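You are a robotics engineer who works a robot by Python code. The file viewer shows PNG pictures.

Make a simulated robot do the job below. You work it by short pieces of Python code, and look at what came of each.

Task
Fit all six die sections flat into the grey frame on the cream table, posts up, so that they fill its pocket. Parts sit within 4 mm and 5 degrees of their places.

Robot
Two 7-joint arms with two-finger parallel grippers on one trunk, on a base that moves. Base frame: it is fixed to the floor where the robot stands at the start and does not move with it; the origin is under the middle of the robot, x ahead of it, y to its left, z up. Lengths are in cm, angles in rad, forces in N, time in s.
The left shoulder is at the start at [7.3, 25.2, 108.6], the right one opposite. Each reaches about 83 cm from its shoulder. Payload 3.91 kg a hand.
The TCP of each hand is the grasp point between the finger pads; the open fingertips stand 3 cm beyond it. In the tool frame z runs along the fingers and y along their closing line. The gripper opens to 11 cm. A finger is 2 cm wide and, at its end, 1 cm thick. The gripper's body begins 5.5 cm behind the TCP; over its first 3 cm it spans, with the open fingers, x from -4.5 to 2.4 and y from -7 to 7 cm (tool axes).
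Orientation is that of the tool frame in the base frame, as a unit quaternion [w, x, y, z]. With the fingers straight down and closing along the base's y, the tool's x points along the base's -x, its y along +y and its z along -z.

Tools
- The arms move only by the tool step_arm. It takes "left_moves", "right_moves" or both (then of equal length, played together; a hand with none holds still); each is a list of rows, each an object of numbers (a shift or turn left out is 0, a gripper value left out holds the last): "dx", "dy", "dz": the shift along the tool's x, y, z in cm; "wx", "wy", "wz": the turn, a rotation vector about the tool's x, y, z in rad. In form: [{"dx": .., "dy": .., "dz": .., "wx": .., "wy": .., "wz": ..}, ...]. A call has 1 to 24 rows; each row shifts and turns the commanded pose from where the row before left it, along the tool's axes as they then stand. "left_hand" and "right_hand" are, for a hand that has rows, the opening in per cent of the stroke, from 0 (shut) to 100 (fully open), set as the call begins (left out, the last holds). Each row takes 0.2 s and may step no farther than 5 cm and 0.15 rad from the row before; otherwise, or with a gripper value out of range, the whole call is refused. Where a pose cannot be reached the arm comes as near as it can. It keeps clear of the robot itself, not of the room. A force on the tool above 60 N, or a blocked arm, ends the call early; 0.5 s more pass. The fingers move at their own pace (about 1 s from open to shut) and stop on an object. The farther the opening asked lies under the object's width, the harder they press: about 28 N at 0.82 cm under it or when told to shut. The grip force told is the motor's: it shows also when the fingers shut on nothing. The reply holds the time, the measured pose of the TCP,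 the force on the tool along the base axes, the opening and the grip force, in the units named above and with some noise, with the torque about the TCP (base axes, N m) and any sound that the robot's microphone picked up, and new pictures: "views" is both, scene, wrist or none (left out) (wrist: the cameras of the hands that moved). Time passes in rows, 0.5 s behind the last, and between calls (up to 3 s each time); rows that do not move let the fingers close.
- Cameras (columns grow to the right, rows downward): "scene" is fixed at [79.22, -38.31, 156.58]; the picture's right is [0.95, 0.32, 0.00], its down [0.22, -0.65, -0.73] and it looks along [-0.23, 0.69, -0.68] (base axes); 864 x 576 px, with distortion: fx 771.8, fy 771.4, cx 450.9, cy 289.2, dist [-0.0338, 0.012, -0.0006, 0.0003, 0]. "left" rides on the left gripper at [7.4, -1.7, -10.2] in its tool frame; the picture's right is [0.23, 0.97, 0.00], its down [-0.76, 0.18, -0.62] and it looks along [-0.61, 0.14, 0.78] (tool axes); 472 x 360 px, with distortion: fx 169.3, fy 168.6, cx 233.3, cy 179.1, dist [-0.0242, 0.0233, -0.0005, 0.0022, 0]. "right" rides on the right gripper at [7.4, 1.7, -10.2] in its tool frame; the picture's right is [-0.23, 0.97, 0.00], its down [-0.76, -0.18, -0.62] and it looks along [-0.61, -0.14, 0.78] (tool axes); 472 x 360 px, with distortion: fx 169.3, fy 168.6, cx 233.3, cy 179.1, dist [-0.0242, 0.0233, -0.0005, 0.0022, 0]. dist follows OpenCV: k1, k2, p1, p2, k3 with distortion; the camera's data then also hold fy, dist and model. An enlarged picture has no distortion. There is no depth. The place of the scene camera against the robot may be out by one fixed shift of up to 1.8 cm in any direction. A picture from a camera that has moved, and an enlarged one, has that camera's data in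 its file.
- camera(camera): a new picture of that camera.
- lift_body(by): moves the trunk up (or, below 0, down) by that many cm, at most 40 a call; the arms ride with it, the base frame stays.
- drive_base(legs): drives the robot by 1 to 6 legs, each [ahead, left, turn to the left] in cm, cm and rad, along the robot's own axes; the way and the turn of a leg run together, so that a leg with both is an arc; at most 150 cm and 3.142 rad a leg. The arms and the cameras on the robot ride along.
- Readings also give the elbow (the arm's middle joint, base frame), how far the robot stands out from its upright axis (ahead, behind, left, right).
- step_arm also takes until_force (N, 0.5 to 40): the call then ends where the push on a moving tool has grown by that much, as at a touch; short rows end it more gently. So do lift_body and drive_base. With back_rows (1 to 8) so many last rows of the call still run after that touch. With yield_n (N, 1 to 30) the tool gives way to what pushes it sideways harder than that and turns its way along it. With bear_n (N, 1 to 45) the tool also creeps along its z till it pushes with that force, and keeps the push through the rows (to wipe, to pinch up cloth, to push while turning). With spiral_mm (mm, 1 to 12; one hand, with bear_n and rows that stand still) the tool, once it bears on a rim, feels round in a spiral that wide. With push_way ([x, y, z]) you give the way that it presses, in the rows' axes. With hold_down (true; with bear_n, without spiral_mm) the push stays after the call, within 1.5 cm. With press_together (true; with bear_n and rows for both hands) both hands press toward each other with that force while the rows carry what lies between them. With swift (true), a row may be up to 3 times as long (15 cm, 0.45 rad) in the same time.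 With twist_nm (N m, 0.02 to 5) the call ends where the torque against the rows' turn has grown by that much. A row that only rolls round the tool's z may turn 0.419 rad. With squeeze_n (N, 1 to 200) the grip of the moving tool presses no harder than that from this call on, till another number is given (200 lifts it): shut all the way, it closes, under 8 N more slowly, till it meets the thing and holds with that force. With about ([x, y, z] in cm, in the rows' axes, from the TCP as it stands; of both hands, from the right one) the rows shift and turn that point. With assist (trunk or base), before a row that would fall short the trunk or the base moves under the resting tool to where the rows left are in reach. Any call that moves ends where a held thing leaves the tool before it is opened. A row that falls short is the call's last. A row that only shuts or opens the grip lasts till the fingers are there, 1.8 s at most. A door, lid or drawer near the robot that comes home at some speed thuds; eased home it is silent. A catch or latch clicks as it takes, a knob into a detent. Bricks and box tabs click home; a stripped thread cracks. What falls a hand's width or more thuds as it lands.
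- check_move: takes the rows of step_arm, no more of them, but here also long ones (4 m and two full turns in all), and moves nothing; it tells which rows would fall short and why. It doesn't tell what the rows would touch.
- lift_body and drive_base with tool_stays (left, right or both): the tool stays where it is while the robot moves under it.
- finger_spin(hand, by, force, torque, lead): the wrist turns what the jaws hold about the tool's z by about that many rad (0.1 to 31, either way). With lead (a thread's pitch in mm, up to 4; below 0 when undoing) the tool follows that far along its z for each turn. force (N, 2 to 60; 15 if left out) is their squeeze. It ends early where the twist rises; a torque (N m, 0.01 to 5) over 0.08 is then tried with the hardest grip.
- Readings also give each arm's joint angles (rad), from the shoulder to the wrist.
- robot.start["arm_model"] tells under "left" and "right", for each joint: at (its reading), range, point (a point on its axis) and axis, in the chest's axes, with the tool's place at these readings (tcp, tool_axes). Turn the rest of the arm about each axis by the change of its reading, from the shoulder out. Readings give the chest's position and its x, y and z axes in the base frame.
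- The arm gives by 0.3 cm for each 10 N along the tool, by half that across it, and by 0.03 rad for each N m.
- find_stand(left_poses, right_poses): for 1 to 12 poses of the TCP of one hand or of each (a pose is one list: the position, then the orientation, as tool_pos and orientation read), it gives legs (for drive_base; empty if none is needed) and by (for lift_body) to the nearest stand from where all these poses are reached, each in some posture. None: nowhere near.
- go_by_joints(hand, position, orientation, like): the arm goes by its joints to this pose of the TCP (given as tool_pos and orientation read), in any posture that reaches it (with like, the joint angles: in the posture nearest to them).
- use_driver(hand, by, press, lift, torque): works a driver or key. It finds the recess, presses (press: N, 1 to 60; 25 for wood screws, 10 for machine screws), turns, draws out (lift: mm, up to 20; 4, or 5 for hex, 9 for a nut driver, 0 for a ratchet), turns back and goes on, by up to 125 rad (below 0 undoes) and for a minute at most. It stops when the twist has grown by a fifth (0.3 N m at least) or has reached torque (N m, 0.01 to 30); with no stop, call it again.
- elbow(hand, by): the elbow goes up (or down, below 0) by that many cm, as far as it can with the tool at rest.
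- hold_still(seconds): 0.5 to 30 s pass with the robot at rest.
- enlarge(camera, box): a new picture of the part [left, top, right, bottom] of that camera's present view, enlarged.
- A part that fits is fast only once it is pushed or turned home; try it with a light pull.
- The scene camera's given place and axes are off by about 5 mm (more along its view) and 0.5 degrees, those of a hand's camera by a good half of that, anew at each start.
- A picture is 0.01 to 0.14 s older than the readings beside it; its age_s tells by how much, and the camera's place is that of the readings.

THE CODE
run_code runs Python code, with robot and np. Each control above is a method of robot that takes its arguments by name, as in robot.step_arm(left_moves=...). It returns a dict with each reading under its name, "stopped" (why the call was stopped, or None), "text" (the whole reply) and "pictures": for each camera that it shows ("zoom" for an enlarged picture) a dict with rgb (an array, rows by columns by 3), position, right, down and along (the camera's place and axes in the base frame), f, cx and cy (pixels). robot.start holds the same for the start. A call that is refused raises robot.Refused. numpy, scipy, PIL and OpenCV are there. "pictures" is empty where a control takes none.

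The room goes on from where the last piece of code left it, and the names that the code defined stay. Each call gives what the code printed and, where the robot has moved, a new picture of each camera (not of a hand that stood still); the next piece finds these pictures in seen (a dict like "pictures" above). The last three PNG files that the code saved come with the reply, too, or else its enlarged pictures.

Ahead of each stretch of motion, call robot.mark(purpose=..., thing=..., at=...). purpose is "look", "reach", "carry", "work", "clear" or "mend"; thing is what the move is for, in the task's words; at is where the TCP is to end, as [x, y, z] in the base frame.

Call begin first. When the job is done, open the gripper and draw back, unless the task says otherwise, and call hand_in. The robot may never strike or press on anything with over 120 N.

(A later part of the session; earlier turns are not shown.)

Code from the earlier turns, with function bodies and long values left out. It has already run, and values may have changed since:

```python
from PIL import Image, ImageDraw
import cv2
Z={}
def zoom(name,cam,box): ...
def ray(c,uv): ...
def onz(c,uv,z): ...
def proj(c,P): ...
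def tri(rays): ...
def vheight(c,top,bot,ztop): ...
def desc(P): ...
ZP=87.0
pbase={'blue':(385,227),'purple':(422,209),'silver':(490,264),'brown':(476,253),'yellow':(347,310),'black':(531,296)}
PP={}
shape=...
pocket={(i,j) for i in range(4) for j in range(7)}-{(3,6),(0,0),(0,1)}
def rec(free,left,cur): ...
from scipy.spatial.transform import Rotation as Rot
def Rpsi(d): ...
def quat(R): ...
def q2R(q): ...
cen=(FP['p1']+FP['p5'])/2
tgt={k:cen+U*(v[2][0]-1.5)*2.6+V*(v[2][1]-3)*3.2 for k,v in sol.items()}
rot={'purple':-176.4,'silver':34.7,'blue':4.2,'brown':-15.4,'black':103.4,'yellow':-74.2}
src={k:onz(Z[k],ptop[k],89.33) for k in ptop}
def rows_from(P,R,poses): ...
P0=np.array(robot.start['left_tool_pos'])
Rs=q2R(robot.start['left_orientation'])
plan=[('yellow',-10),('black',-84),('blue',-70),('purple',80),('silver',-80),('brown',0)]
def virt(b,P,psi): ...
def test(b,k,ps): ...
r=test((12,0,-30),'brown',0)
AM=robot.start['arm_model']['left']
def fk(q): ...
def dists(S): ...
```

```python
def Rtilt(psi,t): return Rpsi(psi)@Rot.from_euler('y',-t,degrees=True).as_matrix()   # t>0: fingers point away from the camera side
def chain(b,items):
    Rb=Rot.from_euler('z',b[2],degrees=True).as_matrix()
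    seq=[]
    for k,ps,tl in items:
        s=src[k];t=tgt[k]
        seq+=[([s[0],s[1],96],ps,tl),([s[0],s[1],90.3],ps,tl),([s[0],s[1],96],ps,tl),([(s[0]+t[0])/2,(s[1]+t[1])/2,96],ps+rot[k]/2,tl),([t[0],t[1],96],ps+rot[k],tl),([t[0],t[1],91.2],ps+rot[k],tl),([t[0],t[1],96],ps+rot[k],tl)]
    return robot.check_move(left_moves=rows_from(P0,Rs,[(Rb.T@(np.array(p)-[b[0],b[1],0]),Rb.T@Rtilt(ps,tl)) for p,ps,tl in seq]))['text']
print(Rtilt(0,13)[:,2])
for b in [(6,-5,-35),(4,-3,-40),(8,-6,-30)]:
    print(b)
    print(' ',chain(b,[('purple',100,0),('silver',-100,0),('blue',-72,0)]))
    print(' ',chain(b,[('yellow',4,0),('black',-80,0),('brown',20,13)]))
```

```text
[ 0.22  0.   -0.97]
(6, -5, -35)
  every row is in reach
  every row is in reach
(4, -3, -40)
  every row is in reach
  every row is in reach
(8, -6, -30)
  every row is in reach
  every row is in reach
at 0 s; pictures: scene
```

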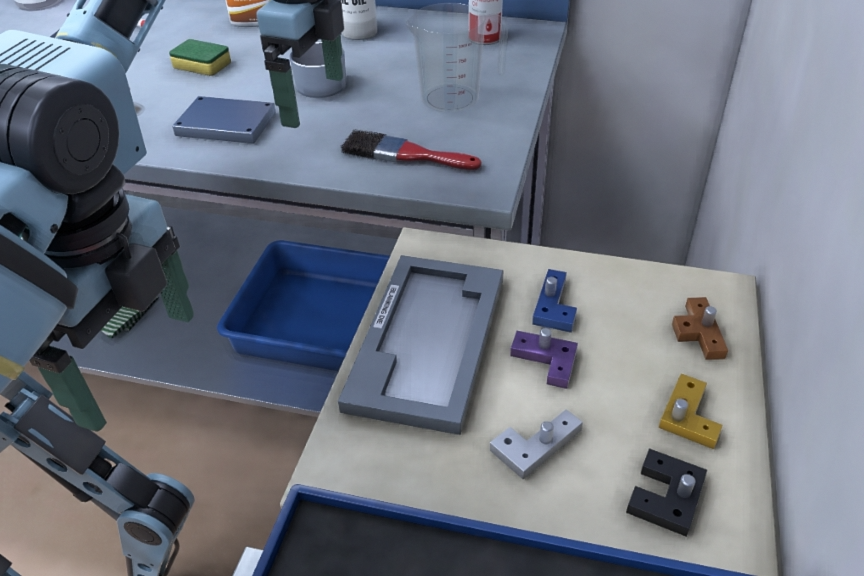

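```python
from scipy.optimize import least_squares
from scipy.ndimage import map_coordinates, gaussian_filter
def outline(cells):
    E=set()
    for i,j in cells:
        for e in [((i,j),(i+1,j)),((i+1,j),(i+1,j+1)),((i+1,j+1),(i,j+1)),((i,j+1),(i,j))]:
            if (e[1],e[0]) in E: E.remove((e[1],e[0]))
            else: E.add(e)
    nx=dict(E);p=min(nx);L_=[p]
    while nx[L_[-1]]!=p: L_.append(nx[L_[-1]])
    A=np.array(L_,float);keep=[i for i in range(len(A)) if not np.allclose(A[i]-A[i-1],A[(i+1)%len(A)]-A[i])]
    A=A[keep]
    N=[]
    for i in range(len(A)):
        a=A[i]-A[i-1];b=A[(i+1)%len(A)]-A[i];a/=np.linalg.norm(a);b/=np.linalg.norm(b)
        N.append([a[1]+b[1],-a[0]-b[0]])
    return A,np.array(N)
OUT={}
for k,(cs,p,a) in shape.items():
    A,N=outline(cs); OUT[k]=(A-np.array(p)-0.5,N)
A,N=outline(pocket); OUT['pocket']=(A-[2,3.5],N)
G=dict(cu=2.6,cv=3.2,c=0.06,e=0.03,h=1.53,hf=2.12,dp=1.2,m=1.85,pr=0.72,ph=2.35)
def poly(k,g=None):
    g=g or G
    if k=='outer': return np.array([[-1,-1],[1,-1],[1,1],[-1,1]])*[2*g['cu']+g['m'],3.5*g['cv']+g['m']]
    A,N=OUT[k]; return A*[g['cu'],g['cv']]+N*(g['e'] if k=='pocket' else -g['c'])
def Rz(d): return Rot.from_euler('z',d,degrees=True).as_matrix()
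def place(k,P,R,dz=0,g=None):
    A=poly(k,g); return np.c_[A,np.full(len(A),dz)]@R.T+P
def corr(c,dR=np.zeros(3),dT=np.zeros(3)):
    c=dict(c);R=Rot.from_rotvec(dR).as_matrix()
    r=np.array(c['right'],float);a=np.array(c['along'],float);a/=np.linalg.norm(a);r-=a*(r@a);r/=np.linalg.norm(r);d=np.cross(a,r)
    c['right'],c['down'],c['along']=R@r,R@d,R@a;c['position']=np.array(c['position'])+dT
    return c
def prep(c,s=1.0):
    if 'sm' not in c: c['sm']=gaussian_filter(c['rgb'].astype(float),(s,s,0))
    return c['sm']
def edge_meas(c,Pa,Pb,w=8,mask=None,step=6,margin=0.25,thr=2.0):
    im=prep(c);H,W=im.shape[:2]
    Ln=np.linalg.norm(Pb-Pa);uv=proj(c,np.array([Pa,Pb]));Lp=np.linalg.norm(uv[1]-uv[0])
    n=max(3,int(Lp/step));ts=np.linspace(margin/Ln,1-margin/Ln,n)
    pts=proj(c,Pa+np.outer(ts,Pb-Pa));t=(uv[1]-uv[0])/Lp;nr=np.array([t[1],-t[0]])
    s=np.arange(-w,w+.01,0.25);out=[]
    for p in pts:
        if not (w+4<p[0]<W-w-4 and w+4<p[1]<H-w-4): continue
        if mask is not None and any(mask[int(q[1]),int(q[0])] for q in (p,p+nr*w*.8,p-nr*w*.8)): continue
        prof=0
        for o in (-2,0,2):
            q=p+o*t+np.outer(s,nr)
            prof=prof+np.stack([map_coordinates(im[...,ch],[q[:,1],q[:,0]],order=1) for ch in range(3)],1)/3
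        g=np.linalg.norm(prof[4:]-prof[:-4],axis=1);ss=s[2:-2];i=g.argmax()
        if i<2 or i>len(g)-3 or g[i]<thr: continue
        lo=i;hi=i
        while lo>0 and g[lo-1]>0.6*g[i]: lo-=1
        while hi<len(g)-1 and g[hi+1]>0.6*g[i]: hi+=1
        ww=g[lo:hi+1]-0.6*g[i]; out.append(p+nr*(ww@ss[lo:hi+1])/ww.sum())
    return np.array(out).reshape(-1,2)
def edge_res(c,Pa,Pb,m):
    uv=proj(c,np.array([Pa,Pb]));t=uv[1]-uv[0];t/=np.linalg.norm(t)
    return (m-uv[0])@np.array([t[1],-t[0]])
def postpts(P,R,g=None):
    g=g or G;a=np.linspace(0,2*np.pi,24,endpoint=False)
    ring=np.c_[g['pr']*np.cos(a),g['pr']*np.sin(a),0*a]
    return np.r_[ring,ring+[0,0,g['ph']]]@R.T+P
def hullmask(c,pts,m,grow=6):
    h=cv2.convexHull(np.round(proj(c,pts)).astype(np.int32));cv2.fillConvexPoly(m,h,1);cv2.polylines(m,[h],True,1,2*grow)
zoom('frM','scene',[350,290,494,386])
ZT=85.48
names=list(shape)
pose={k:[*onz(Z[k],pbase[k],ZP)[:2],shape[k][2]] for k in names}
for k in names:   # from clicked corners
    best=None
    for sh in range(len(PP[k])):
        B=np.roll(PP[k][::-1,:2],sh,0);A=poly(k)@Rz(shape[k][2])[:2,:2].T
        t=(B-A).mean(0);e=np.abs(B-A-t).max()
        if best is None or e<best[0]: best=(e,t)
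    pose[k][:2]=best[1]
pose['frame']=[cen[0],cen[1],5.8]
gk=['cu','cv','c','e','h','hf','dp','m']
def unpack(x):
    g=dict(G);g.update(zip(gk,x[2:2+len(gk)]));o=2+len(gk)
    ps={k:x[o+3*i:o+3*i+3] for i,k in enumerate(names+['frame'])}
    return np.r_[x[:2],0],g,ps
def model_edges(g,ps):
    E={}
    for k in names:
        P=np.r_[ps[k][:2],ZT+g['h']];R=Rz(ps[k][2])
        E[k,'top']=place(k,P,R,0,g);E[k,'bot']=place(k,P,R,-g['h'],g)
    P=np.r_[ps['frame'][:2],ZT+g['hf']];R=Rz(ps['frame'][2])
    E['pocket','top']=place('pocket',P,R,0,g);E['pocket','bot']=place('pocket',P,R,-g['dp'],g)
    E['outer','top']=place('outer',P,R,0,g);E['outer','bot']=place('outer',P,R,-g['hf'],g)
    return E
x=np.r_[0,0,[G[k] for k in gk],np.concatenate([pose[k] for k in names+['frame']])]
views={k:[k] for k in names};views['pocket']=views['outer']=['frT','frB','frM']
for k in Z: prep(Z[k])
for w in (10,6,5):
    dR,g,ps=unpack(x);E=model_edges(g,ps);M=[]
    for (k,lv),A in E.items():
        for vn in views[k]:
            c=corr(Z[vn],dR);mask=np.zeros(c['rgb'].shape[:2],np.uint8)
            if k in names: hullmask(c,postpts(np.r_[ps[k][:2],ZT+g['h']],np.eye(3)),mask)
            for i in range(len(A)):
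                a,b=A[i],A[(i+1)%len(A)];d=b-a;nr=np.array([d[1],-d[0],0])/np.linalg.norm(d)*(-1 if k=='pocket' else 1)
                v=c['position']-a;f=nr@v/np.linalg.norm(v)
                mk=mask
                if lv=='bot':
                    if f<0.3: continue
                    if k!='pocket':
                        mk=mask.copy();cv2.fillPoly(mk,[np.round(proj(c,E[k,'top'])).astype(np.int32)],1)
                elif 0<f<0.15: continue
                m=edge_meas(c,a,b,w,mk)
                if len(m)>2: M.append((vn,k,lv,i,m,f))
    def res(x):
        dR,g,ps=unpack(x);E=model_edges(g,ps);C={vn:corr(Z[vn],dR) for vn in set(m[0] for m in M)}
        return np.concatenate([edge_res(C[vn],E[k,lv][i],E[k,lv][(i+1)%len(E[k,lv])],m) for vn,k,lv,i,m,f in M])
    r=least_squares(res,x,loss='soft_l1',f_scale=0.7);x=r.x
    print(w,np.median(np.abs(r.fun)),len(r.fun))
dR,g,ps=unpack(x);np.set_printoptions(precision=3)
print(np.degrees(dR),{k:round(float(v),3) for k,v in g.items()});print(ps)
E=model_edges(g,ps)
for vn,k,lv,i,m,f in M:
    rr=edge_res(corr(Z[vn],dR),E[k,lv][i],E[k,lv][(i+1)%len(E[k,lv])],m);print(vn,k,lv,i,len(m),'f%.2f'%f,'%.1f %.1f'%(np.median(rr),rr.std()),end=' | ')
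```

```text
10 0.27820962856157816 2743
6 0.2877902389428298 2843
5 0.2738514058002813 2838
[-0.118  0.758  0.   ] {'cu': 2.608, 'cv': 3.214, 'c': 0.052, 'e': 0.046, 'h': 1.532, 'hf': 2.217, 'dp': 1.199, 'm': 1.938, 'pr': 0.72, 'ph': 2.35}
{'blue': array([67.082, 35.885,  1.397]), 'purple': array([68.545, 26.571,  1.592]), 'silver': array([ 71.963,  12.876, -29.061]), 'brown': array([87.231, 36.548, 21.029]), 'yellow': array([85.377, 20.441, 79.675]), 'black': array([87.126, 10.667, 82.13 ]), 'frame': array([54.184, 23.999,  5.384])}
blue blue top 0 40 f0.70 -0.4 0.1 | blue blue top 2 20 f-0.72 -0.1 0.2 | blue blue top 4 18 f-0.75 -0.3 0.0 | blue blue top 5 44 f-0.11 0.0 0.1 | blue blue bot 0 36 f0.70 0.2 0.2 | purple purple top 0 42 f0.67 -0.0 1.2 | purple purple top 1 20 f-0.08 0.3 0.4 | purple purple top 2 21 f0.65 -0.4 0.1 | purple purple top 4 47 f-0.69 0.0 0.1 | purple purple top 5 18 f-0.13 -0.3 0.1 | purple purple bot 0 42 f0.66 0.2 0.3 | purple purple bot 2 21 f0.65 -0.0 0.3 | silver silver top 0 44 f0.42 1.2 0.0 | silver silver top 1 76 f0.36 -0.0 0.5 | silver silver top 2 21 f-0.52 0.6 0.9 | silver silver top 3 33 f-0.36 1.0 0.5 | silver silver top 4 22 f-0.46 -0.2 0.5 | silver silver top 5 25 f-0.40 0.9 0.2 | silver silver bot 0 43 f0.42 -1.9 0.4 | silver silver bot 1 76 f0.35 1.1 0.5 | brown brown top 0 20 f0.65 -0.1 0.3 | brown brown top 1 20 f0.33 2.6 0.9 | brown brown top 2 20 f0.63 0.0 0.1 | brown brown top 3 39 f-0.36 0.4 0.2 | brown brown top 4 18 f-0.68 -0.0 0.0 | brown brown top 5 17 f0.31 2.2 2.3 | brown brown top 6 20 f-0.66 -0.2 0.2 | brown brown top 7 18 f0.30 2.6 0.0 | brown brown bot 0 20 f0.65 0.2 0.7 | brown brown bot 1 20 f0.32 -0.3 0.5 | brown brown bot 2 20 f0.62 -0.5 1.0 | brown brown bot 5 9 f0.31 -0.8 0.3 | yellow yellow top 0 17 f-0.00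 -0.8 0.5 | yellow yellow top 1 30 f-0.65 -0.1 0.3 | yellow yellow top 3 27 f-0.68 -0.3 0.1 | yellow yellow top 4 49 f-0.06 -0.1 0.1 | yellow yellow top 5 60 f0.64 -0.3 1.3 | yellow yellow bot 5 59 f0.63 -0.6 0.7 | black black top 0 61 f-0.03 -0.1 0.3 | black black top 1 61 f-0.61 -0.1 0.1 | black black top 2 18 f-0.04 0.1 0.1 | black black top 3 31 f0.59 -0.4 0.1 | black black top 4 21 f-0.00 -0.9 0.7 | black black top 5 32 f-0.57 -0.2 0.0 | black black top 6 20 f-0.04 0.3 0.1 | black black top 7 65 f0.55 -0.1 0.0 | black black bot 3 31 f0.58 0.4 0.1 | black black bot 7 65 f0.54 -0.0 0.0 | frT pocket top 3 21 f-0.16 -0.0 1.5 | frT pocket top 4 19 f0.72 0.1 0.1 | frT pocket top 5 16 f-0.16 -0.0 1.3 | frT pocket top 6 57 f0.73 0.0 0.1 | frT pocket top 7 76 f0.23 -0.2 0.2 | frB pocket top 0 20 f-0.63 2.3 0.9 | frB pocket top 1 43 f0.23 -0.3 0.2 | frB pocket top 2 67 f-0.59 2.5 0.4 | frB pocket top 3 62 f-0.16 0.0 0.2 | frB pocket top 7 7 f0.23 -0.3 0.6 | frM pocket top 0 20 f-0.63 2.4 1.1 | frM pocket top 1 33 f0.23 -0.4 0.1 | frM pocket top 3 83 f-0.16 -0.0 1.4 | frM pocket top 4 8 f0.72 0.1 0.0 | frM pocket top 7 62 f0.23 -0.3 0.3 | frT pocket bot 4 19 f0.71 0.0 0.1 | frT pocket bot 6 55 f0.72 0.0 0.3 | frM pocket bot 4 19 f0.71 0.0 0.1 | frT outer top 2 102 f-0.74 0.1 0.1 | frT outer top 3 68 f-0.25 0.2 0.3 | frB outer top 0 123 f0.57 -1.1 1.5 | frB outer top 3 55 f-0.25 0.2 0.2 | frM outer top 3 85 f-0.25 0.2 0.2 | frB outer bot 0 121 f0.56 -0.2 1.6 |
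at 0 s; pictures: z_frM.png
```

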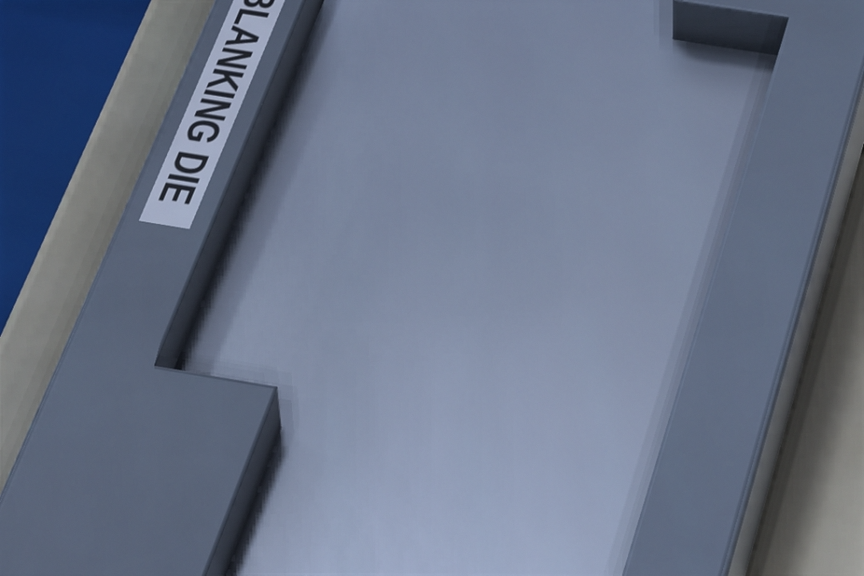

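```python
G.update(g);G.update(eu=0.045,ev=0.045,mu=1.94,mv=1.94,ou=0.,ov=0.)
def poly(k,g=None):
    g=g or G
    if k=='outer': return np.array([[-1,-1],[1,-1],[1,1],[-1,1]])*[2*g['cu']+g['mu'],3.5*g['cv']+g['mv']]
    A,N=OUT[k]; return A*[g['cu'],g['cv']]+N*(np.array([g['eu'],g['ev']]) if k=='pocket' else -g['c'])
gk=['cu','cv','c','eu','ev','h','hf','dp','mu','mv']
x=np.r_[dR[:2],[G[k] for k in gk],np.concatenate([ps[k] for k in names+['frame']])]
r=least_squares(res,x,loss='soft_l1',f_scale=0.7);x=r.x
dR,g,ps=unpack(x)
print(np.median(np.abs(r.fun)),np.degrees(dR),{k:round(float(v),3) for k,v in g.items()});print(ps)
E=model_edges(g,ps)
for vn,k,lv,i,m,f in M:
    if k in names: continue
    rr=edge_res(corr(Z[vn],dR),E[k,lv][i],E[k,lv][(i+1)%len(E[k,lv])],m);print(vn,k,lv,i,len(m),'f%.2f'%f,'%.1f %.1f'%(np.median(rr),rr.std()),end=' | ')
def overlay(c,polys,fn,scale=1):
    I=Image.fromarray(c['rgb']).resize((c['rgb'].shape[1]*scale,c['rgb'].shape[0]*scale),Image.LANCZOS);d=ImageDraw.Draw(I)
    for A,col in polys:
        B=np.concatenate([np.linspace(A[i],A[(i+1)%len(A)],8,endpoint=False) for i in range(len(A))])
        uv=(proj(c,B)+0.5)*scale-0.5;d.line([tuple(p) for p in np.r_[uv,uv[:1]]],fill=col,width=1)
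    I.save(fn)
for vn in ('frB','frT'): overlay(corr(Z[vn],dR),[(E['pocket','top'],(255,0,0)),(E['outer','top'],(255,0,0))],f'o_{vn}.png')
```

```text
0.3002018584762458 [-0.122  0.79   0.   ] {'cu': 2.608, 'cv': 3.219, 'c': 0.054, 'e': 0.046, 'h': 1.533, 'hf': 2.202, 'dp': 1.164, 'm': 1.938, 'pr': 0.72, 'ph': 2.35, 'eu': 0.051, 'ev': -0.007, 'mu': 1.935, 'mv': 1.945, 'ou': 0.0, 'ov': 0.0}
{'blue': array([67.041, 35.884,  1.401]), 'purple': array([68.504, 26.569,  1.595]), 'silver': array([ 71.927,  12.873, -29.078]), 'brown': array([87.191, 36.534, 21.02 ]), 'yellow': array([85.337, 20.43 , 79.656]), 'black': array([87.088, 10.656, 82.115]), 'frame': array([54.135, 24.021,  5.389])}
frT pocket top 3 21 f-0.16 -0.0 1.5 | frT pocket top 4 19 f0.72 -1.0 0.1 | frT pocket top 5 16 f-0.16 0.0 1.3 | frT pocket top 6 57 f0.73 -1.1 0.2 | frT pocket top 7 76 f0.23 0.0 0.2 | frB pocket top 0 20 f-0.63 0.4 0.9 | frB pocket top 1 43 f0.23 0.0 0.2 | frB pocket top 2 67 f-0.59 0.5 0.4 | frB pocket top 3 62 f-0.16 0.1 0.2 | frB pocket top 7 7 f0.23 -0.1 0.6 | frM pocket top 0 20 f-0.63 0.5 1.1 | frM pocket top 1 33 f0.23 -0.1 0.1 | frM pocket top 3 83 f-0.16 0.0 1.4 | frM pocket top 4 8 f0.72 -1.0 0.0 | frM pocket top 7 62 f0.23 -0.1 0.3 | frT pocket bot 4 19 f0.71 0.0 0.1 | frT pocket bot 6 55 f0.72 0.0 0.3 | frM pocket bot 4 19 f0.71 0.0 0.1 | frT outer top 2 102 f-0.74 0.8 0.2 | frT outer top 3 68 f-0.25 0.1 0.3 | frB outer top 0 123 f0.57 -0.6 1.4 | frB outer top 3 55 f-0.25 -0.1 0.2 | frM outer top 3 85 f-0.25 -0.0 0.2 | frB outer bot 0 121 f0.56 -0.1 1.6 |
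at 0 s; pictures: o_frB.png, o_frT.png
```

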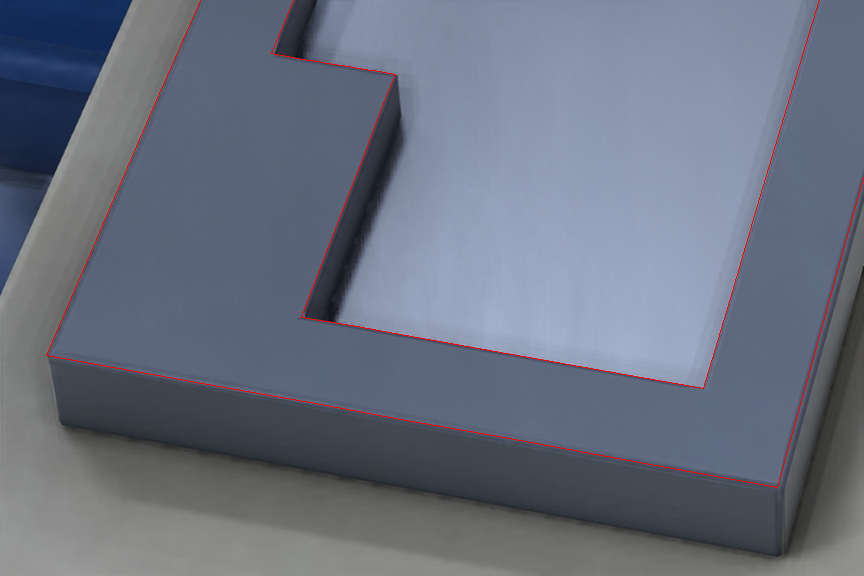

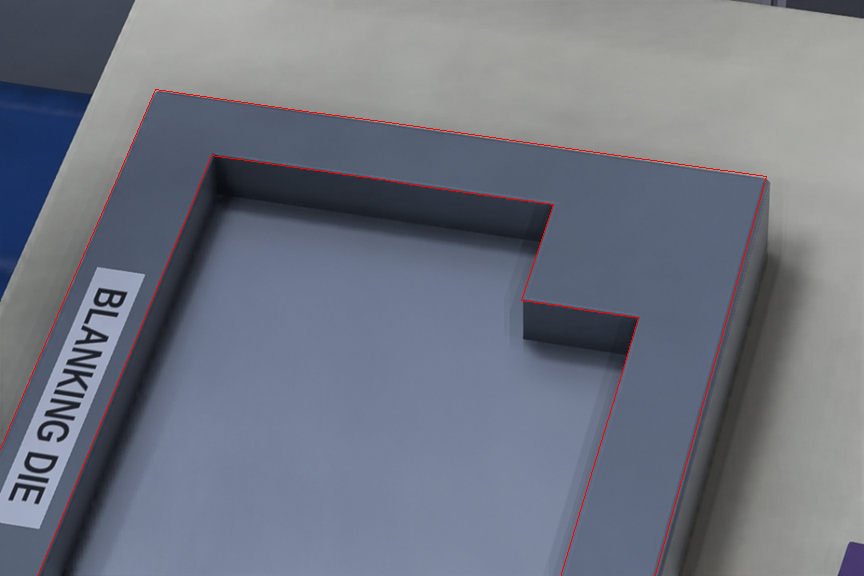

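```python
G.update(g);G['eu']=0.045;G['ev']=0.02
dRs=dR.copy();PS={k:v.copy() for k,v in ps.items()}
robot.mark(purpose='reach',thing='purple die section',at=[57.6,4.4,113.2])
r=robot.drive_base(legs=[[7.5,-2.95,-0.611]])
print(r['text'])
```

```text
time_s: 2.5
left_tool_pos: [57.55, 4.67, 113.23]
left_orientation: [0.0, 0.299, 0.954, 0.0]
left_ft_force: [-0.4, 0.6, -0.5]
left_wrist_torque: [0.0, -0.02, -0.02]
left_opening: 11.01
left_grasp_force: 0.0
left_joint angles: [0.48, 2.096, 0.515, 2.005, 2.236, -1.702, 0.635]
left_elbow: [45.41, 32.5, 126.46]
right_tool_pos: [37.4, -34.71, 113.6]
right_orientation: [0.0, 0.3, 0.954, 0.0]
right_ft_force: [0.5, -0.6, 0.0]
right_wrist_torque: [0.01, 0.0, 0.0]
right_opening: 11.0
right_grasp_force: 0.1
right_joint angles: [2.388, 0.339, -1.164, 1.705, -1.21, 2.011, -1.637]
right_elbow: [17.94, -54.5, 118.65]
trunk travel left (down, up): [-35.0, 16.4]
robot x, y, heading: [6.27, -5.19, -0.606]
stands out: [47.8, 30.6, 61.3, 40.7]
chest position: [10.73, -8.14, 109.74]
chest axes: [[0.7053, -0.491, -0.5113], [0.5713, 0.8207, 0.0], [0.4197, -0.2921, 0.8594]]
at 2 s; pictures: scene, right, left
```

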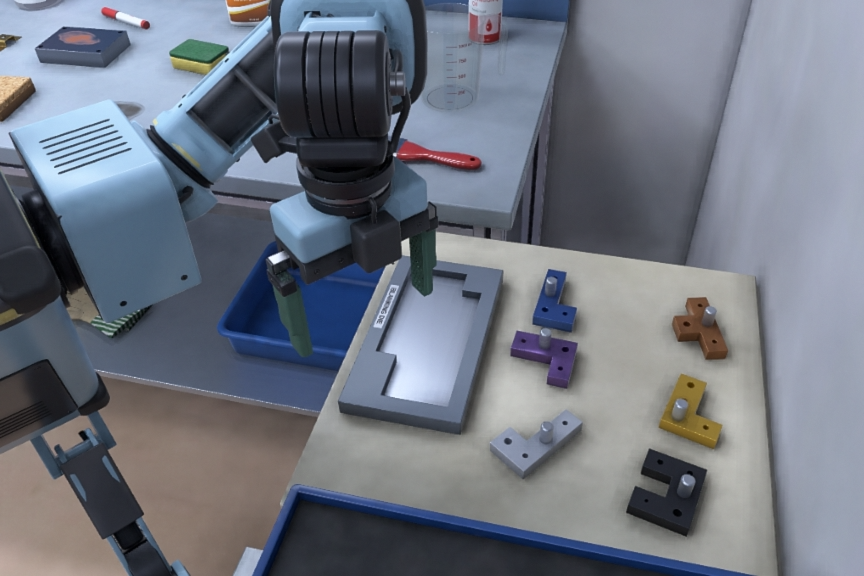

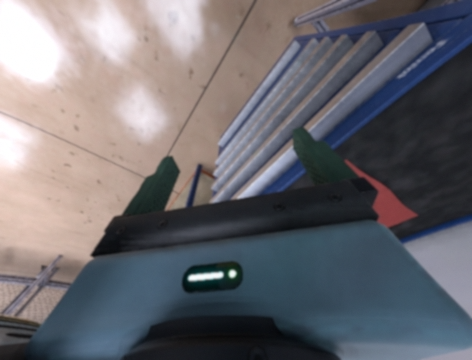

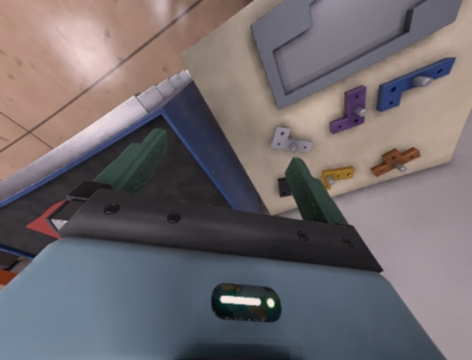

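```python
last=r
HP={}   # hand pose for each hand picture
def handpose(r): return np.array(r['left_tool_pos']),q2R(r['left_orientation'])
zoom('l2a','left',[240,0,472,176]);HP['l2a']=handpose(r)
zoom('l2b','left',[240,0,372,100]);HP['l2b']=handpose(r)
zoom('l2c','left',[320,50,462,158]);HP['l2c']=handpose(r)
zoom('h2','scene',[240,170,525,360])
a=Z['l2a']['rgb'];b=Z['l2b']['rgb'];c_=Z['l2c']['rgb'];print(a.shape,b.shape,c_.shape)
zoom('h2b','scene',[270,200,510,360])
Image.fromarray(a).resize((944,2*a.shape[0]),Image.LANCZOS).save('t.png')
print(Z['l2a'].keys(),Z['l2a']['position'],seen['left']['position'])
```

```text
(357, 472, 3) (357, 472, 3) (357, 472, 3)
dict_keys(['position', 'right', 'down', 'along', 'f', 'cx', 'cy', 'age_s', 'rgb']) [ 50.51   7.51 123.47] [ 50.51   7.51 123.47]
at 2 s; pictures: z_h2.png, z_h2b.png, t.png
```

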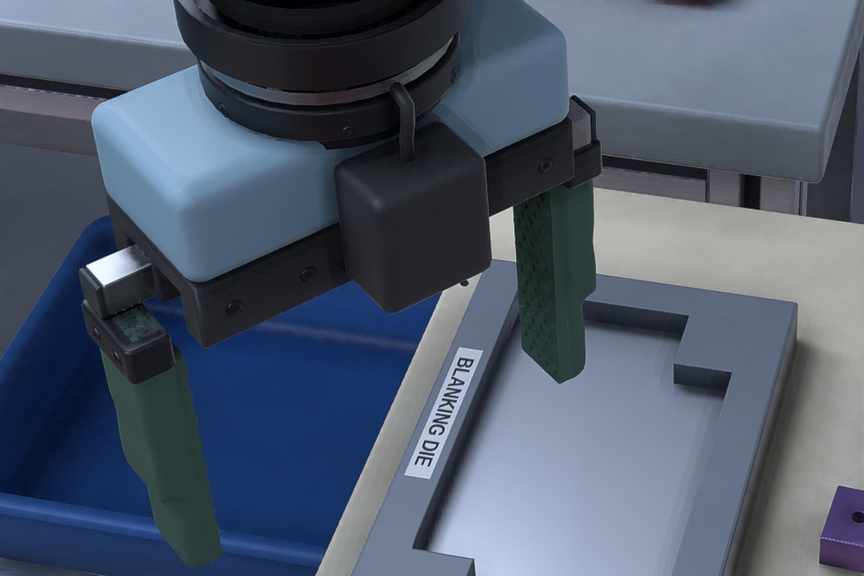

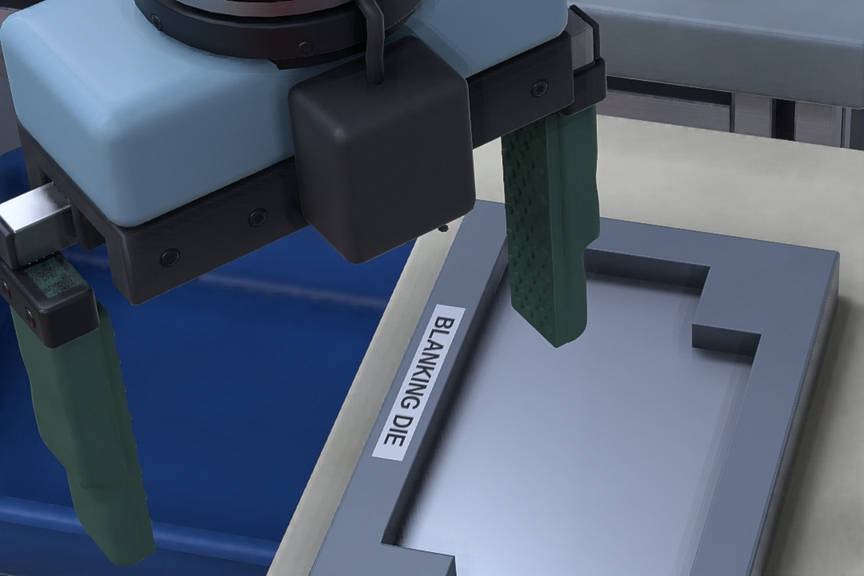

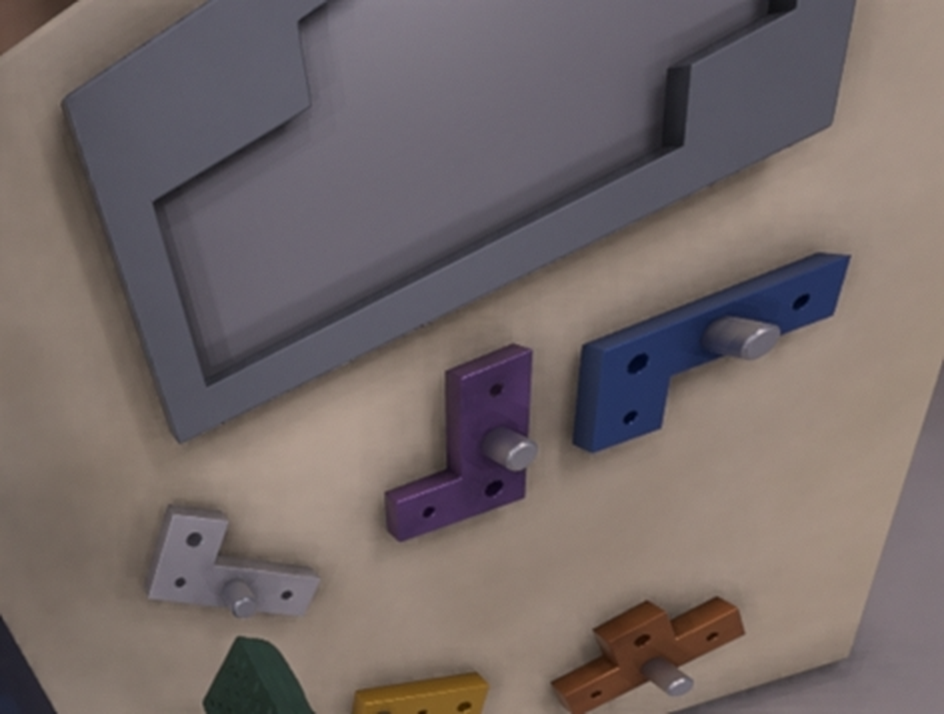

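```python
OBJ={k:(np.r_[PS[k][:2],ZT+G['h']],Rz(PS[k][2])) for k in names}
FR=(np.r_[PS['frame'][:2],ZT+G['hf']],Rz(PS['frame'][2]))
OBJ['pocket']=FR;OBJ['outer']=FR
def sil(c,k,P,R,m,grow=0):
    T=place(k,P,R);B=place(k,P,R,-G['h'])
    if ((np.r_[T,B]-c['position'])@c['along']).min()<2: return
    a=np.round(proj(c,T)).astype(np.int32);b=np.round(proj(c,B)).astype(np.int32)
    for q in [a,b]+[np.array([a[i],a[(i+1)%len(a)],b[(i+1)%len(a)],b[i]]) for i in range(len(a))]:
        cv2.fillPoly(m,[q],1)
        if grow: cv2.polylines(m,[q],True,1,2*grow)
def boxpts(lo,hi): return np.array([[x,y,z] for x in (lo[0],hi[0]) for y in (lo[1],hi[1]) for z in (lo[2],hi[2])],float)
def handmask(c,hand,m):
    P,R,op=hand
    bs=[((-1.1,op/2-.05,-5.5),(1.1,op/2+1.25,3.1)),((-1.1,-op/2-1.25,-5.5),(1.1,-op/2+.05,3.1)),((-1.3,op/2,-5.6),(1.3,op/2+1.8,0.6)),((-1.3,-op/2-1.8,-5.6),(1.3,-op/2,0.6)),((-2.5,-7,-8.5),(2.5,7,-5.4)),((-4.6,-1.7,-8.5),(0,1.7,-5.4))]
    if np.linalg.norm(c['position']-P)>25: bs+=[((-3,-6.5,-12),(3,6.5,-8.5)),((-4.5,-4.5,-26),(4.5,4.5,-11))]
    for lo,hi in bs:
        pts=boxpts(lo,hi)@R.T+P
        if ((pts-c['position'])@c['along']).min()<0.5: continue
        uv=np.clip(proj(c,pts),-1e5,1e5);cv2.fillConvexPoly(m,cv2.convexHull(np.round(uv).astype(np.int32)),1)
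def collect(c,which,w,objs=None,hand=None,held=None,bot=True,step=6,thr=2.0):
    objs=objs or OBJ;out=[];sh=c['rgb'].shape[:2]
    base=np.zeros(sh,np.uint8)
    if hand is not None: handmask(c,hand,base)
    for k in names:
        pp=postpts(*objs[k])
        if ((pp-c['position'])@c['along']).min()>2: hullmask(c,pp,base,3)
    for k in which:
        P,R=objs[k];mask=base.copy()
        for o in names:
            if o!=k and (k in('pocket','outer') or o==held or (k!=held and objs[o][0][2]>P[2]+0.5)): sil(c,o,*objs[o],mask,2)
        T=place(k,P,R)
        lv=[0.]+([-G['h']] if (bot and k in names) else [])
        for dz in lv:
            A=place(k,P,R,dz)
            if dz<0:
                mask=mask.copy();cv2.fillPoly(mask,[np.round(proj(c,T)).astype(np.int32)],1)
            for i in range(len(A)):
                a,b=A[i],A[(i+1)%len(A)]
                if min((a-c['position'])@c['along'],(b-c['position'])@c['along'])<2: continue
                d=b-a;nr=np.cross(d,R[:,2])/np.linalg.norm(d)*(-1 if k=='pocket' else 1)
                v=c['position']-(a+b)/2;f=nr@v/np.linalg.norm(v)
                if dz<0 and f<0.3: continue
                hh=G['dp'] if k=='pocket' else G['h']
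                mid=(a+b)/2;u2=proj(c,np.array([a,b,mid-hh*R[:,2]]));tt=u2[1]-u2[0];tt/=np.linalg.norm(tt)
                side=abs((u2[2]-u2[0])@[tt[1],-tt[0]])
                if f>0 and 1.0<side<w+2: continue
                m=edge_meas(c,a,b,w,mask,step=step,thr=thr)
                if len(m)>2: out.append((k,dz,i,m,f))
    return out
def mres(c,ms,objs=None,parts=False):
    objs=objs or OBJ;o=[]
    for k,dz,i,m,f in ms:
        A=place(k,*objs[k],dz);o.append(edge_res(c,A[i],A[(i+1)%len(A)],m))
    return o if parts else (np.concatenate(o) if o else np.zeros(0))
def toolcam(c,op):   # rough tool pose from a hand picture, for masks
    Rc=np.array([c['right'],c['down'],c['along']]).T
    R=Rc@RCT.T;return c['position']-R@TCT,R,op
c=robot.start['pictures']['left'];P_,R_=handpose(robot.start)
RCT=R_.T@np.array([corr(c)[a] for a in('right','down','along')]).T;TCT=R_.T@(c['position']-P_)
print(RCT,TCT)
def pnp(cs,which,x0,op,ws=(12,6,4),objs=None,held=None):
    x=np.array(x0,float)
    for c in cs: prep(c)
    for w in ws:
        ms=[]
        for c in cs:
            cc=corr(c,x[:3],x[3:]);ms.append(collect(cc,which,w,objs,toolcam(cc,op),held))
        f=lambda x:np.concatenate([mres(corr(c,x[:3],x[3:]),m,objs) for c,m in zip(cs,ms)])
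        r=least_squares(f,x,loss='cauchy',f_scale=0.5 if w<7 else 1.5,x_scale=[.01]*3+[.3]*3);x=r.x
    return x,np.median(np.abs(r.fun)),len(r.fun),ms
x2,e,n,ms=pnp([Z['l2a'],Z['l2b'],Z['l2c']],['pocket','outer','blue','purple','silver','brown'],[0,0,0,-1.0,-0.2,0],11)
print(np.degrees(x2[:3]),x2[3:],e,n)
x1,e,n,ms=pnp([Z['l1']],['pocket','outer','blue','purple'],[0,0,0,-1.0,-0.2,0],11)
print(np.degrees(x1[:3]),x1[3:],e,n)
def allpolys(objs=None): 
    objs=objs or OBJ; return [(place(k,*objs[k]),(255,60,60)) for k in objs]
overlay(corr(Z['l2a'],x2[:3],x2[3:]),allpolys(),'o1.png',2)
overlay(corr(Z['l1'],x1[:3],x1[3:]),allpolys(),'o2.png',2)
# fingers drawn in the scene view
P_,R_=handpose(last)
def fingerpolys(P,R,op):
    o=[]
    for s in(1,-1):
        o.append((np.array([[-1,s*op/2,3],[1,s*op/2,3],[1,s*op/2,-5],[-1,s*op/2,-5]])@R.T+P,(255,255,0)))
        o.append((np.array([[-1,s*op/2,3],[1,s*op/2,3],[1,s*(op/2+1),3],[-1,s*(op/2+1),3]])@R.T+P,(255,255,0)))
    return o
overlay(corr(Z['h2b'],dRs,[1.0,0.2,0]),fingerpolys(P_,R_,11),'o3.png')
```

```text
[[ 0.229 -0.761 -0.608]
 [ 0.974  0.18   0.141]
 [ 0.002 -0.624  0.782]] [  7.41   -1.78  -10.225]
[-0.139  0.019  0.015] [-0.989 -0.608 -0.135] 0.2516424379593429 850
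[ 0.208  0.24  -0.066] [-0.907 -0.465 -0.13 ] 0.13867311362440612 220
at 2 s; pictures: o1.png, o2.png, o3.png
```

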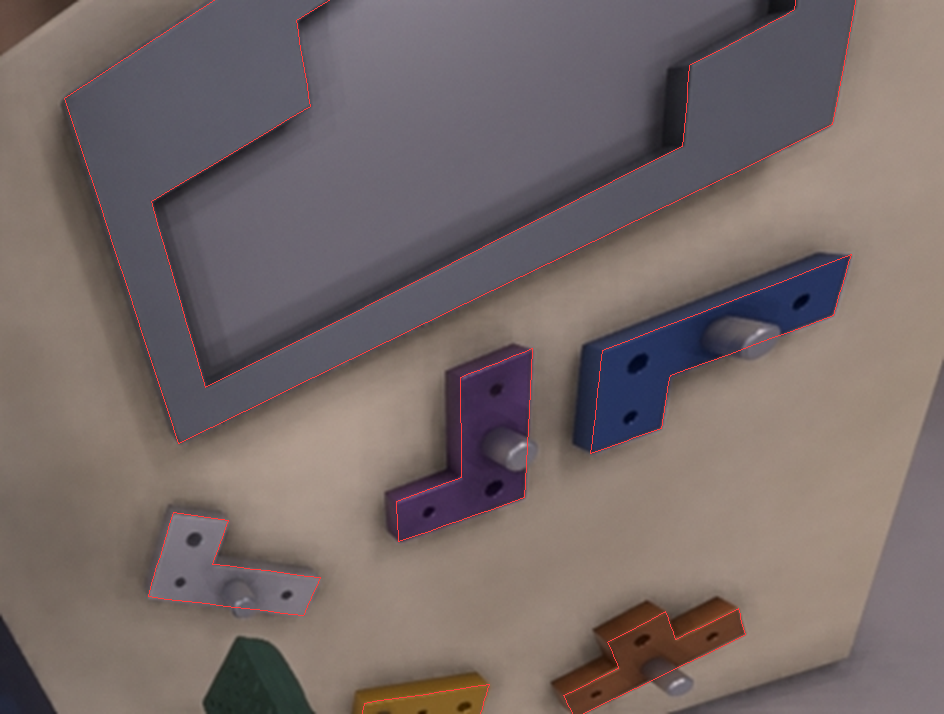

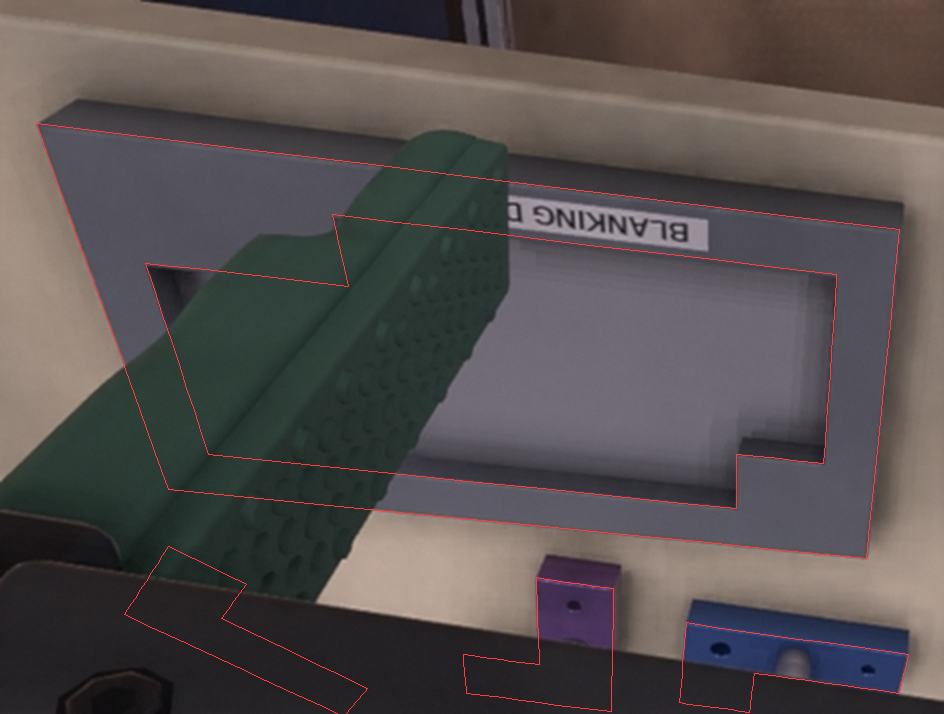

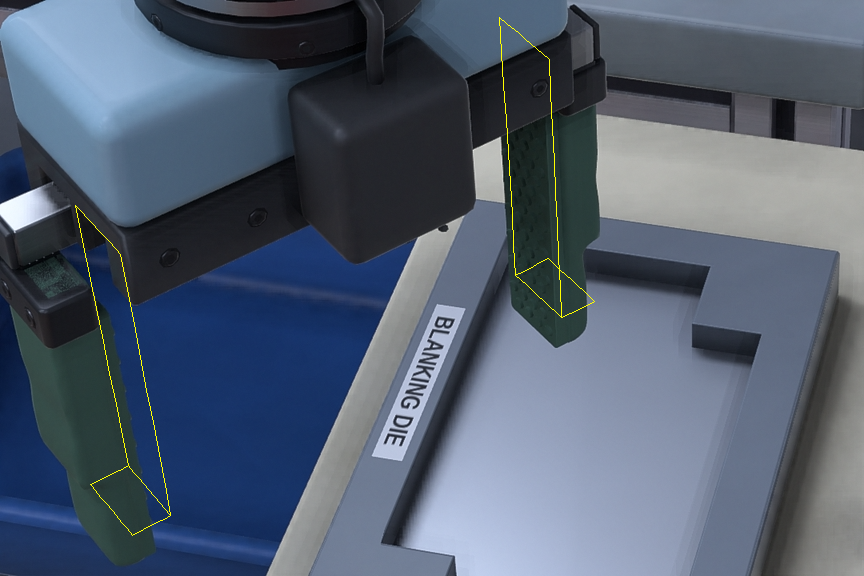

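```python
zoom('f_s','scene',[350,240,494,336])
zoom('f_l','left',[265,145,345,205])
zoom('f_l2','left',[115,120,195,180])
for n in('f_l','f_l2'): Image.fromarray(Z[n]['rgb']).resize((944,714),Image.LANCZOS).save(f'z_{n}.png')
```

```text
at 2 s; pictures: z_f_s.png, z_f_l.png, z_f_l2.png
```

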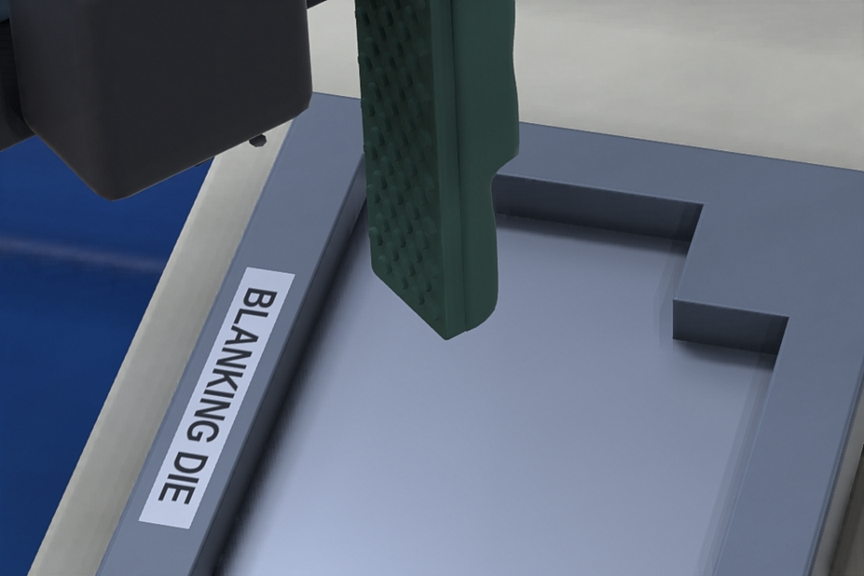

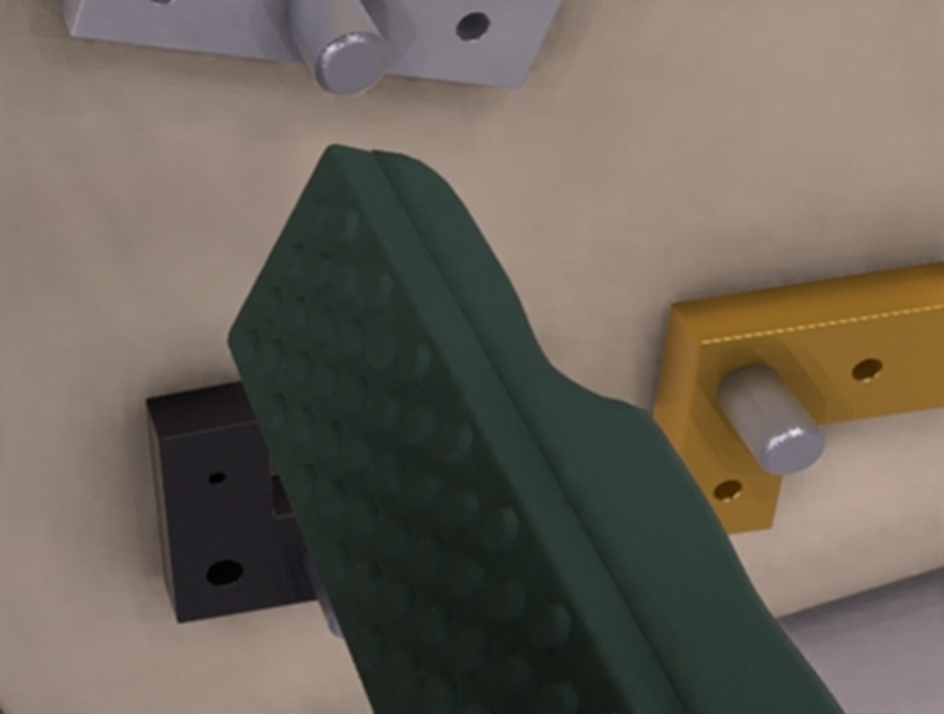

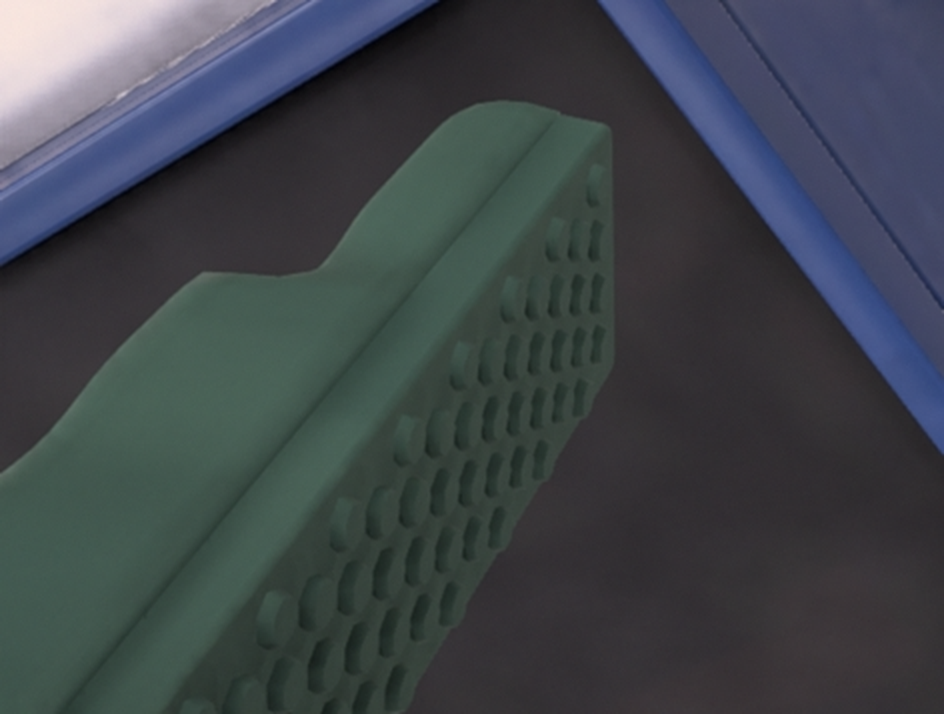

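```python
cs=corr(Z['f_s'],dRs);cl=corr(Z['f_l'],x2[:3],x2[3:]);cl2=corr(Z['f_l2'],x2[:3],x2[3:])
h=lambda p:((p[0]+.5)/2-.5,(p[1]+.5)/2-.5)
P_,R_=handpose(last)
for s,l in [((372,269),(330,143)),((445,341),(227,342))]:
    P,e=tri([ray(cs,s),ray(cl,h(l))]);print(P,e,'tool coords with T',R_.T@(P-x2[3:]-P_))
# from the hand camera alone, nominal mount, on planes y=+-5.55
for n,l,y in [('f_l',(330,143),5.55),('f_l',(227,342),5.55),('f_l2',(611,125),-5.55),('f_l2',(615,368),-5.55)]:
    o,d=ray(Z[n],h(l));o=R_.T@(o-P_);d=R_.T@d;print(n,o+d*(y-o[1])/d[1])
```

```text
[ 59.026   8.946 109.853] [np.float64(0.08027698600862652), np.float64(0.0802769860086207)] tool coords with T [0.763 5.417 3.242]
[ 60.626   7.804 109.878] [np.float64(0.10343368865127786), np.float64(0.10343368865127917)] tool coords with T [-1.203  5.393  3.217]
f_l [0.741 5.55  3.261]
f_l [-1.241  5.55   3.236]
f_l2 [ 1.168 -5.55   2.407]
f_l2 [-0.72  -5.55   2.428]
at 2 s; pictures: none, as the robot has not moved
```

```python
TW=np.array([0.93,0.75,0.22])   # robot frame = model frame + TW
def psi_of(R): return np.degrees(np.arctan2(-R[0,1],R[1,1]))
def bez(C,s):
    C=[np.array(c,float) for c in C]
    while len(C)>1: C=[(1-s)*a+s*b for a,b in zip(C[:-1],C[1:])]
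    return C[0]
def ease(n,ramp=0.25):
    t=(np.arange(n)+.5)/n;v=np.minimum(1,np.minimum(t,1-t)/ramp+0.08);return np.cumsum(v)/v.sum()
CMD=dict(P=np.array(last['left_tool_pos']),psi=float(psi_of(q2R(last['left_orientation']))),tilt=0.)
def path(ctrl,psi,tilt=0.,vmax=4.0,wmax=0.145,turn=(0,1),nmin=3,nmax=24):
    C=[CMD['P']]+[np.array(c,float) for c in ctrl]
    for n in range(nmin,nmax+1):
        poses=[]
        for s in ease(n,0.2 if n>12 else 0.3):
            a=np.clip((s-turn[0])/(turn[1]-turn[0]),0,1)
            poses.append((bez(C,s),Rtilt(CMD['psi']+a*(psi-CMD['psi']),CMD['tilt']+a*(tilt-CMD['tilt']))))
        rows=rows_from(CMD['P'],Rtilt(CMD['psi'],CMD['tilt']),poses)
        dm=max(np.linalg.norm([r['dx'],r['dy'],r['dz']]) for r in rows);wm=max(np.linalg.norm([r['wx'],r['wy'],r['wz']]) for r in rows)
        if dm<=vmax and wm<=wmax: return rows,poses
    raise ValueError(('too long',dm,wm))
def brief(r):
    P,R=handpose(r)
    print('stopped',r['stopped'],'| P',P,'psi %.2f'%psi_of(R),'z-axis',R[:,2],'| F',r['left_ft_force'],'T',r['left_wrist_torque'],'| open',r['left_opening'],r['left_grasp_force'],'| q',r['left_joint angles'],'elbow',r['left_elbow'])
    ex=[l for l in r['text'].split('\n') if not l.startswith(('left_','right_','time_s','trunk tr','robot x','stands','chest'))]
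    if ex: print(ex)
def run(rows,poses,psi,tilt=0.,**kw):
    global last
    r=robot.step_arm(left_moves=rows,**kw);last=r
    if not r['stopped']: CMD.update(P=np.array(poses[-1][0],float),psi=psi,tilt=tilt)
    else: CMD.update(P=np.array(r['left_tool_pos']),psi=psi,tilt=tilt)
    brief(r);return r
p=OBJ['purple'][0]+TW;print(p)
rows,poses=path([[p[0]-3,p[1]-6,106],[p[0],p[1],102],[p[0],p[1],94.5]],100,turn=(0,0.95))
print(len(rows),robot.check_move(left_moves=rows)['text'])
robot.mark(purpose='reach',thing='purple die section',at=[float(p[0]),float(p[1]),90.5])
r=run(rows,poses,100,left_hand=36)
```

```text
[69.434 27.319 87.233]
21 every row is in reach
stopped None | P [69.39 27.26 94.51] psi 99.98 z-axis [ 0.001  0.002 -1.   ] | F [-0.6, 0.4, -0.1] T [0.02, 0.02, 0.0] | open 3.95 0.1 | q [0.962, 2.012, -0.696, 1.738, 1.941, -1.293, 2.229] elbow [41.88, 38.49, 120.76]
["left joints allow a turn about the tool's z of: [5.236, -1.396]"]
at 7 s; pictures: scene, left
```

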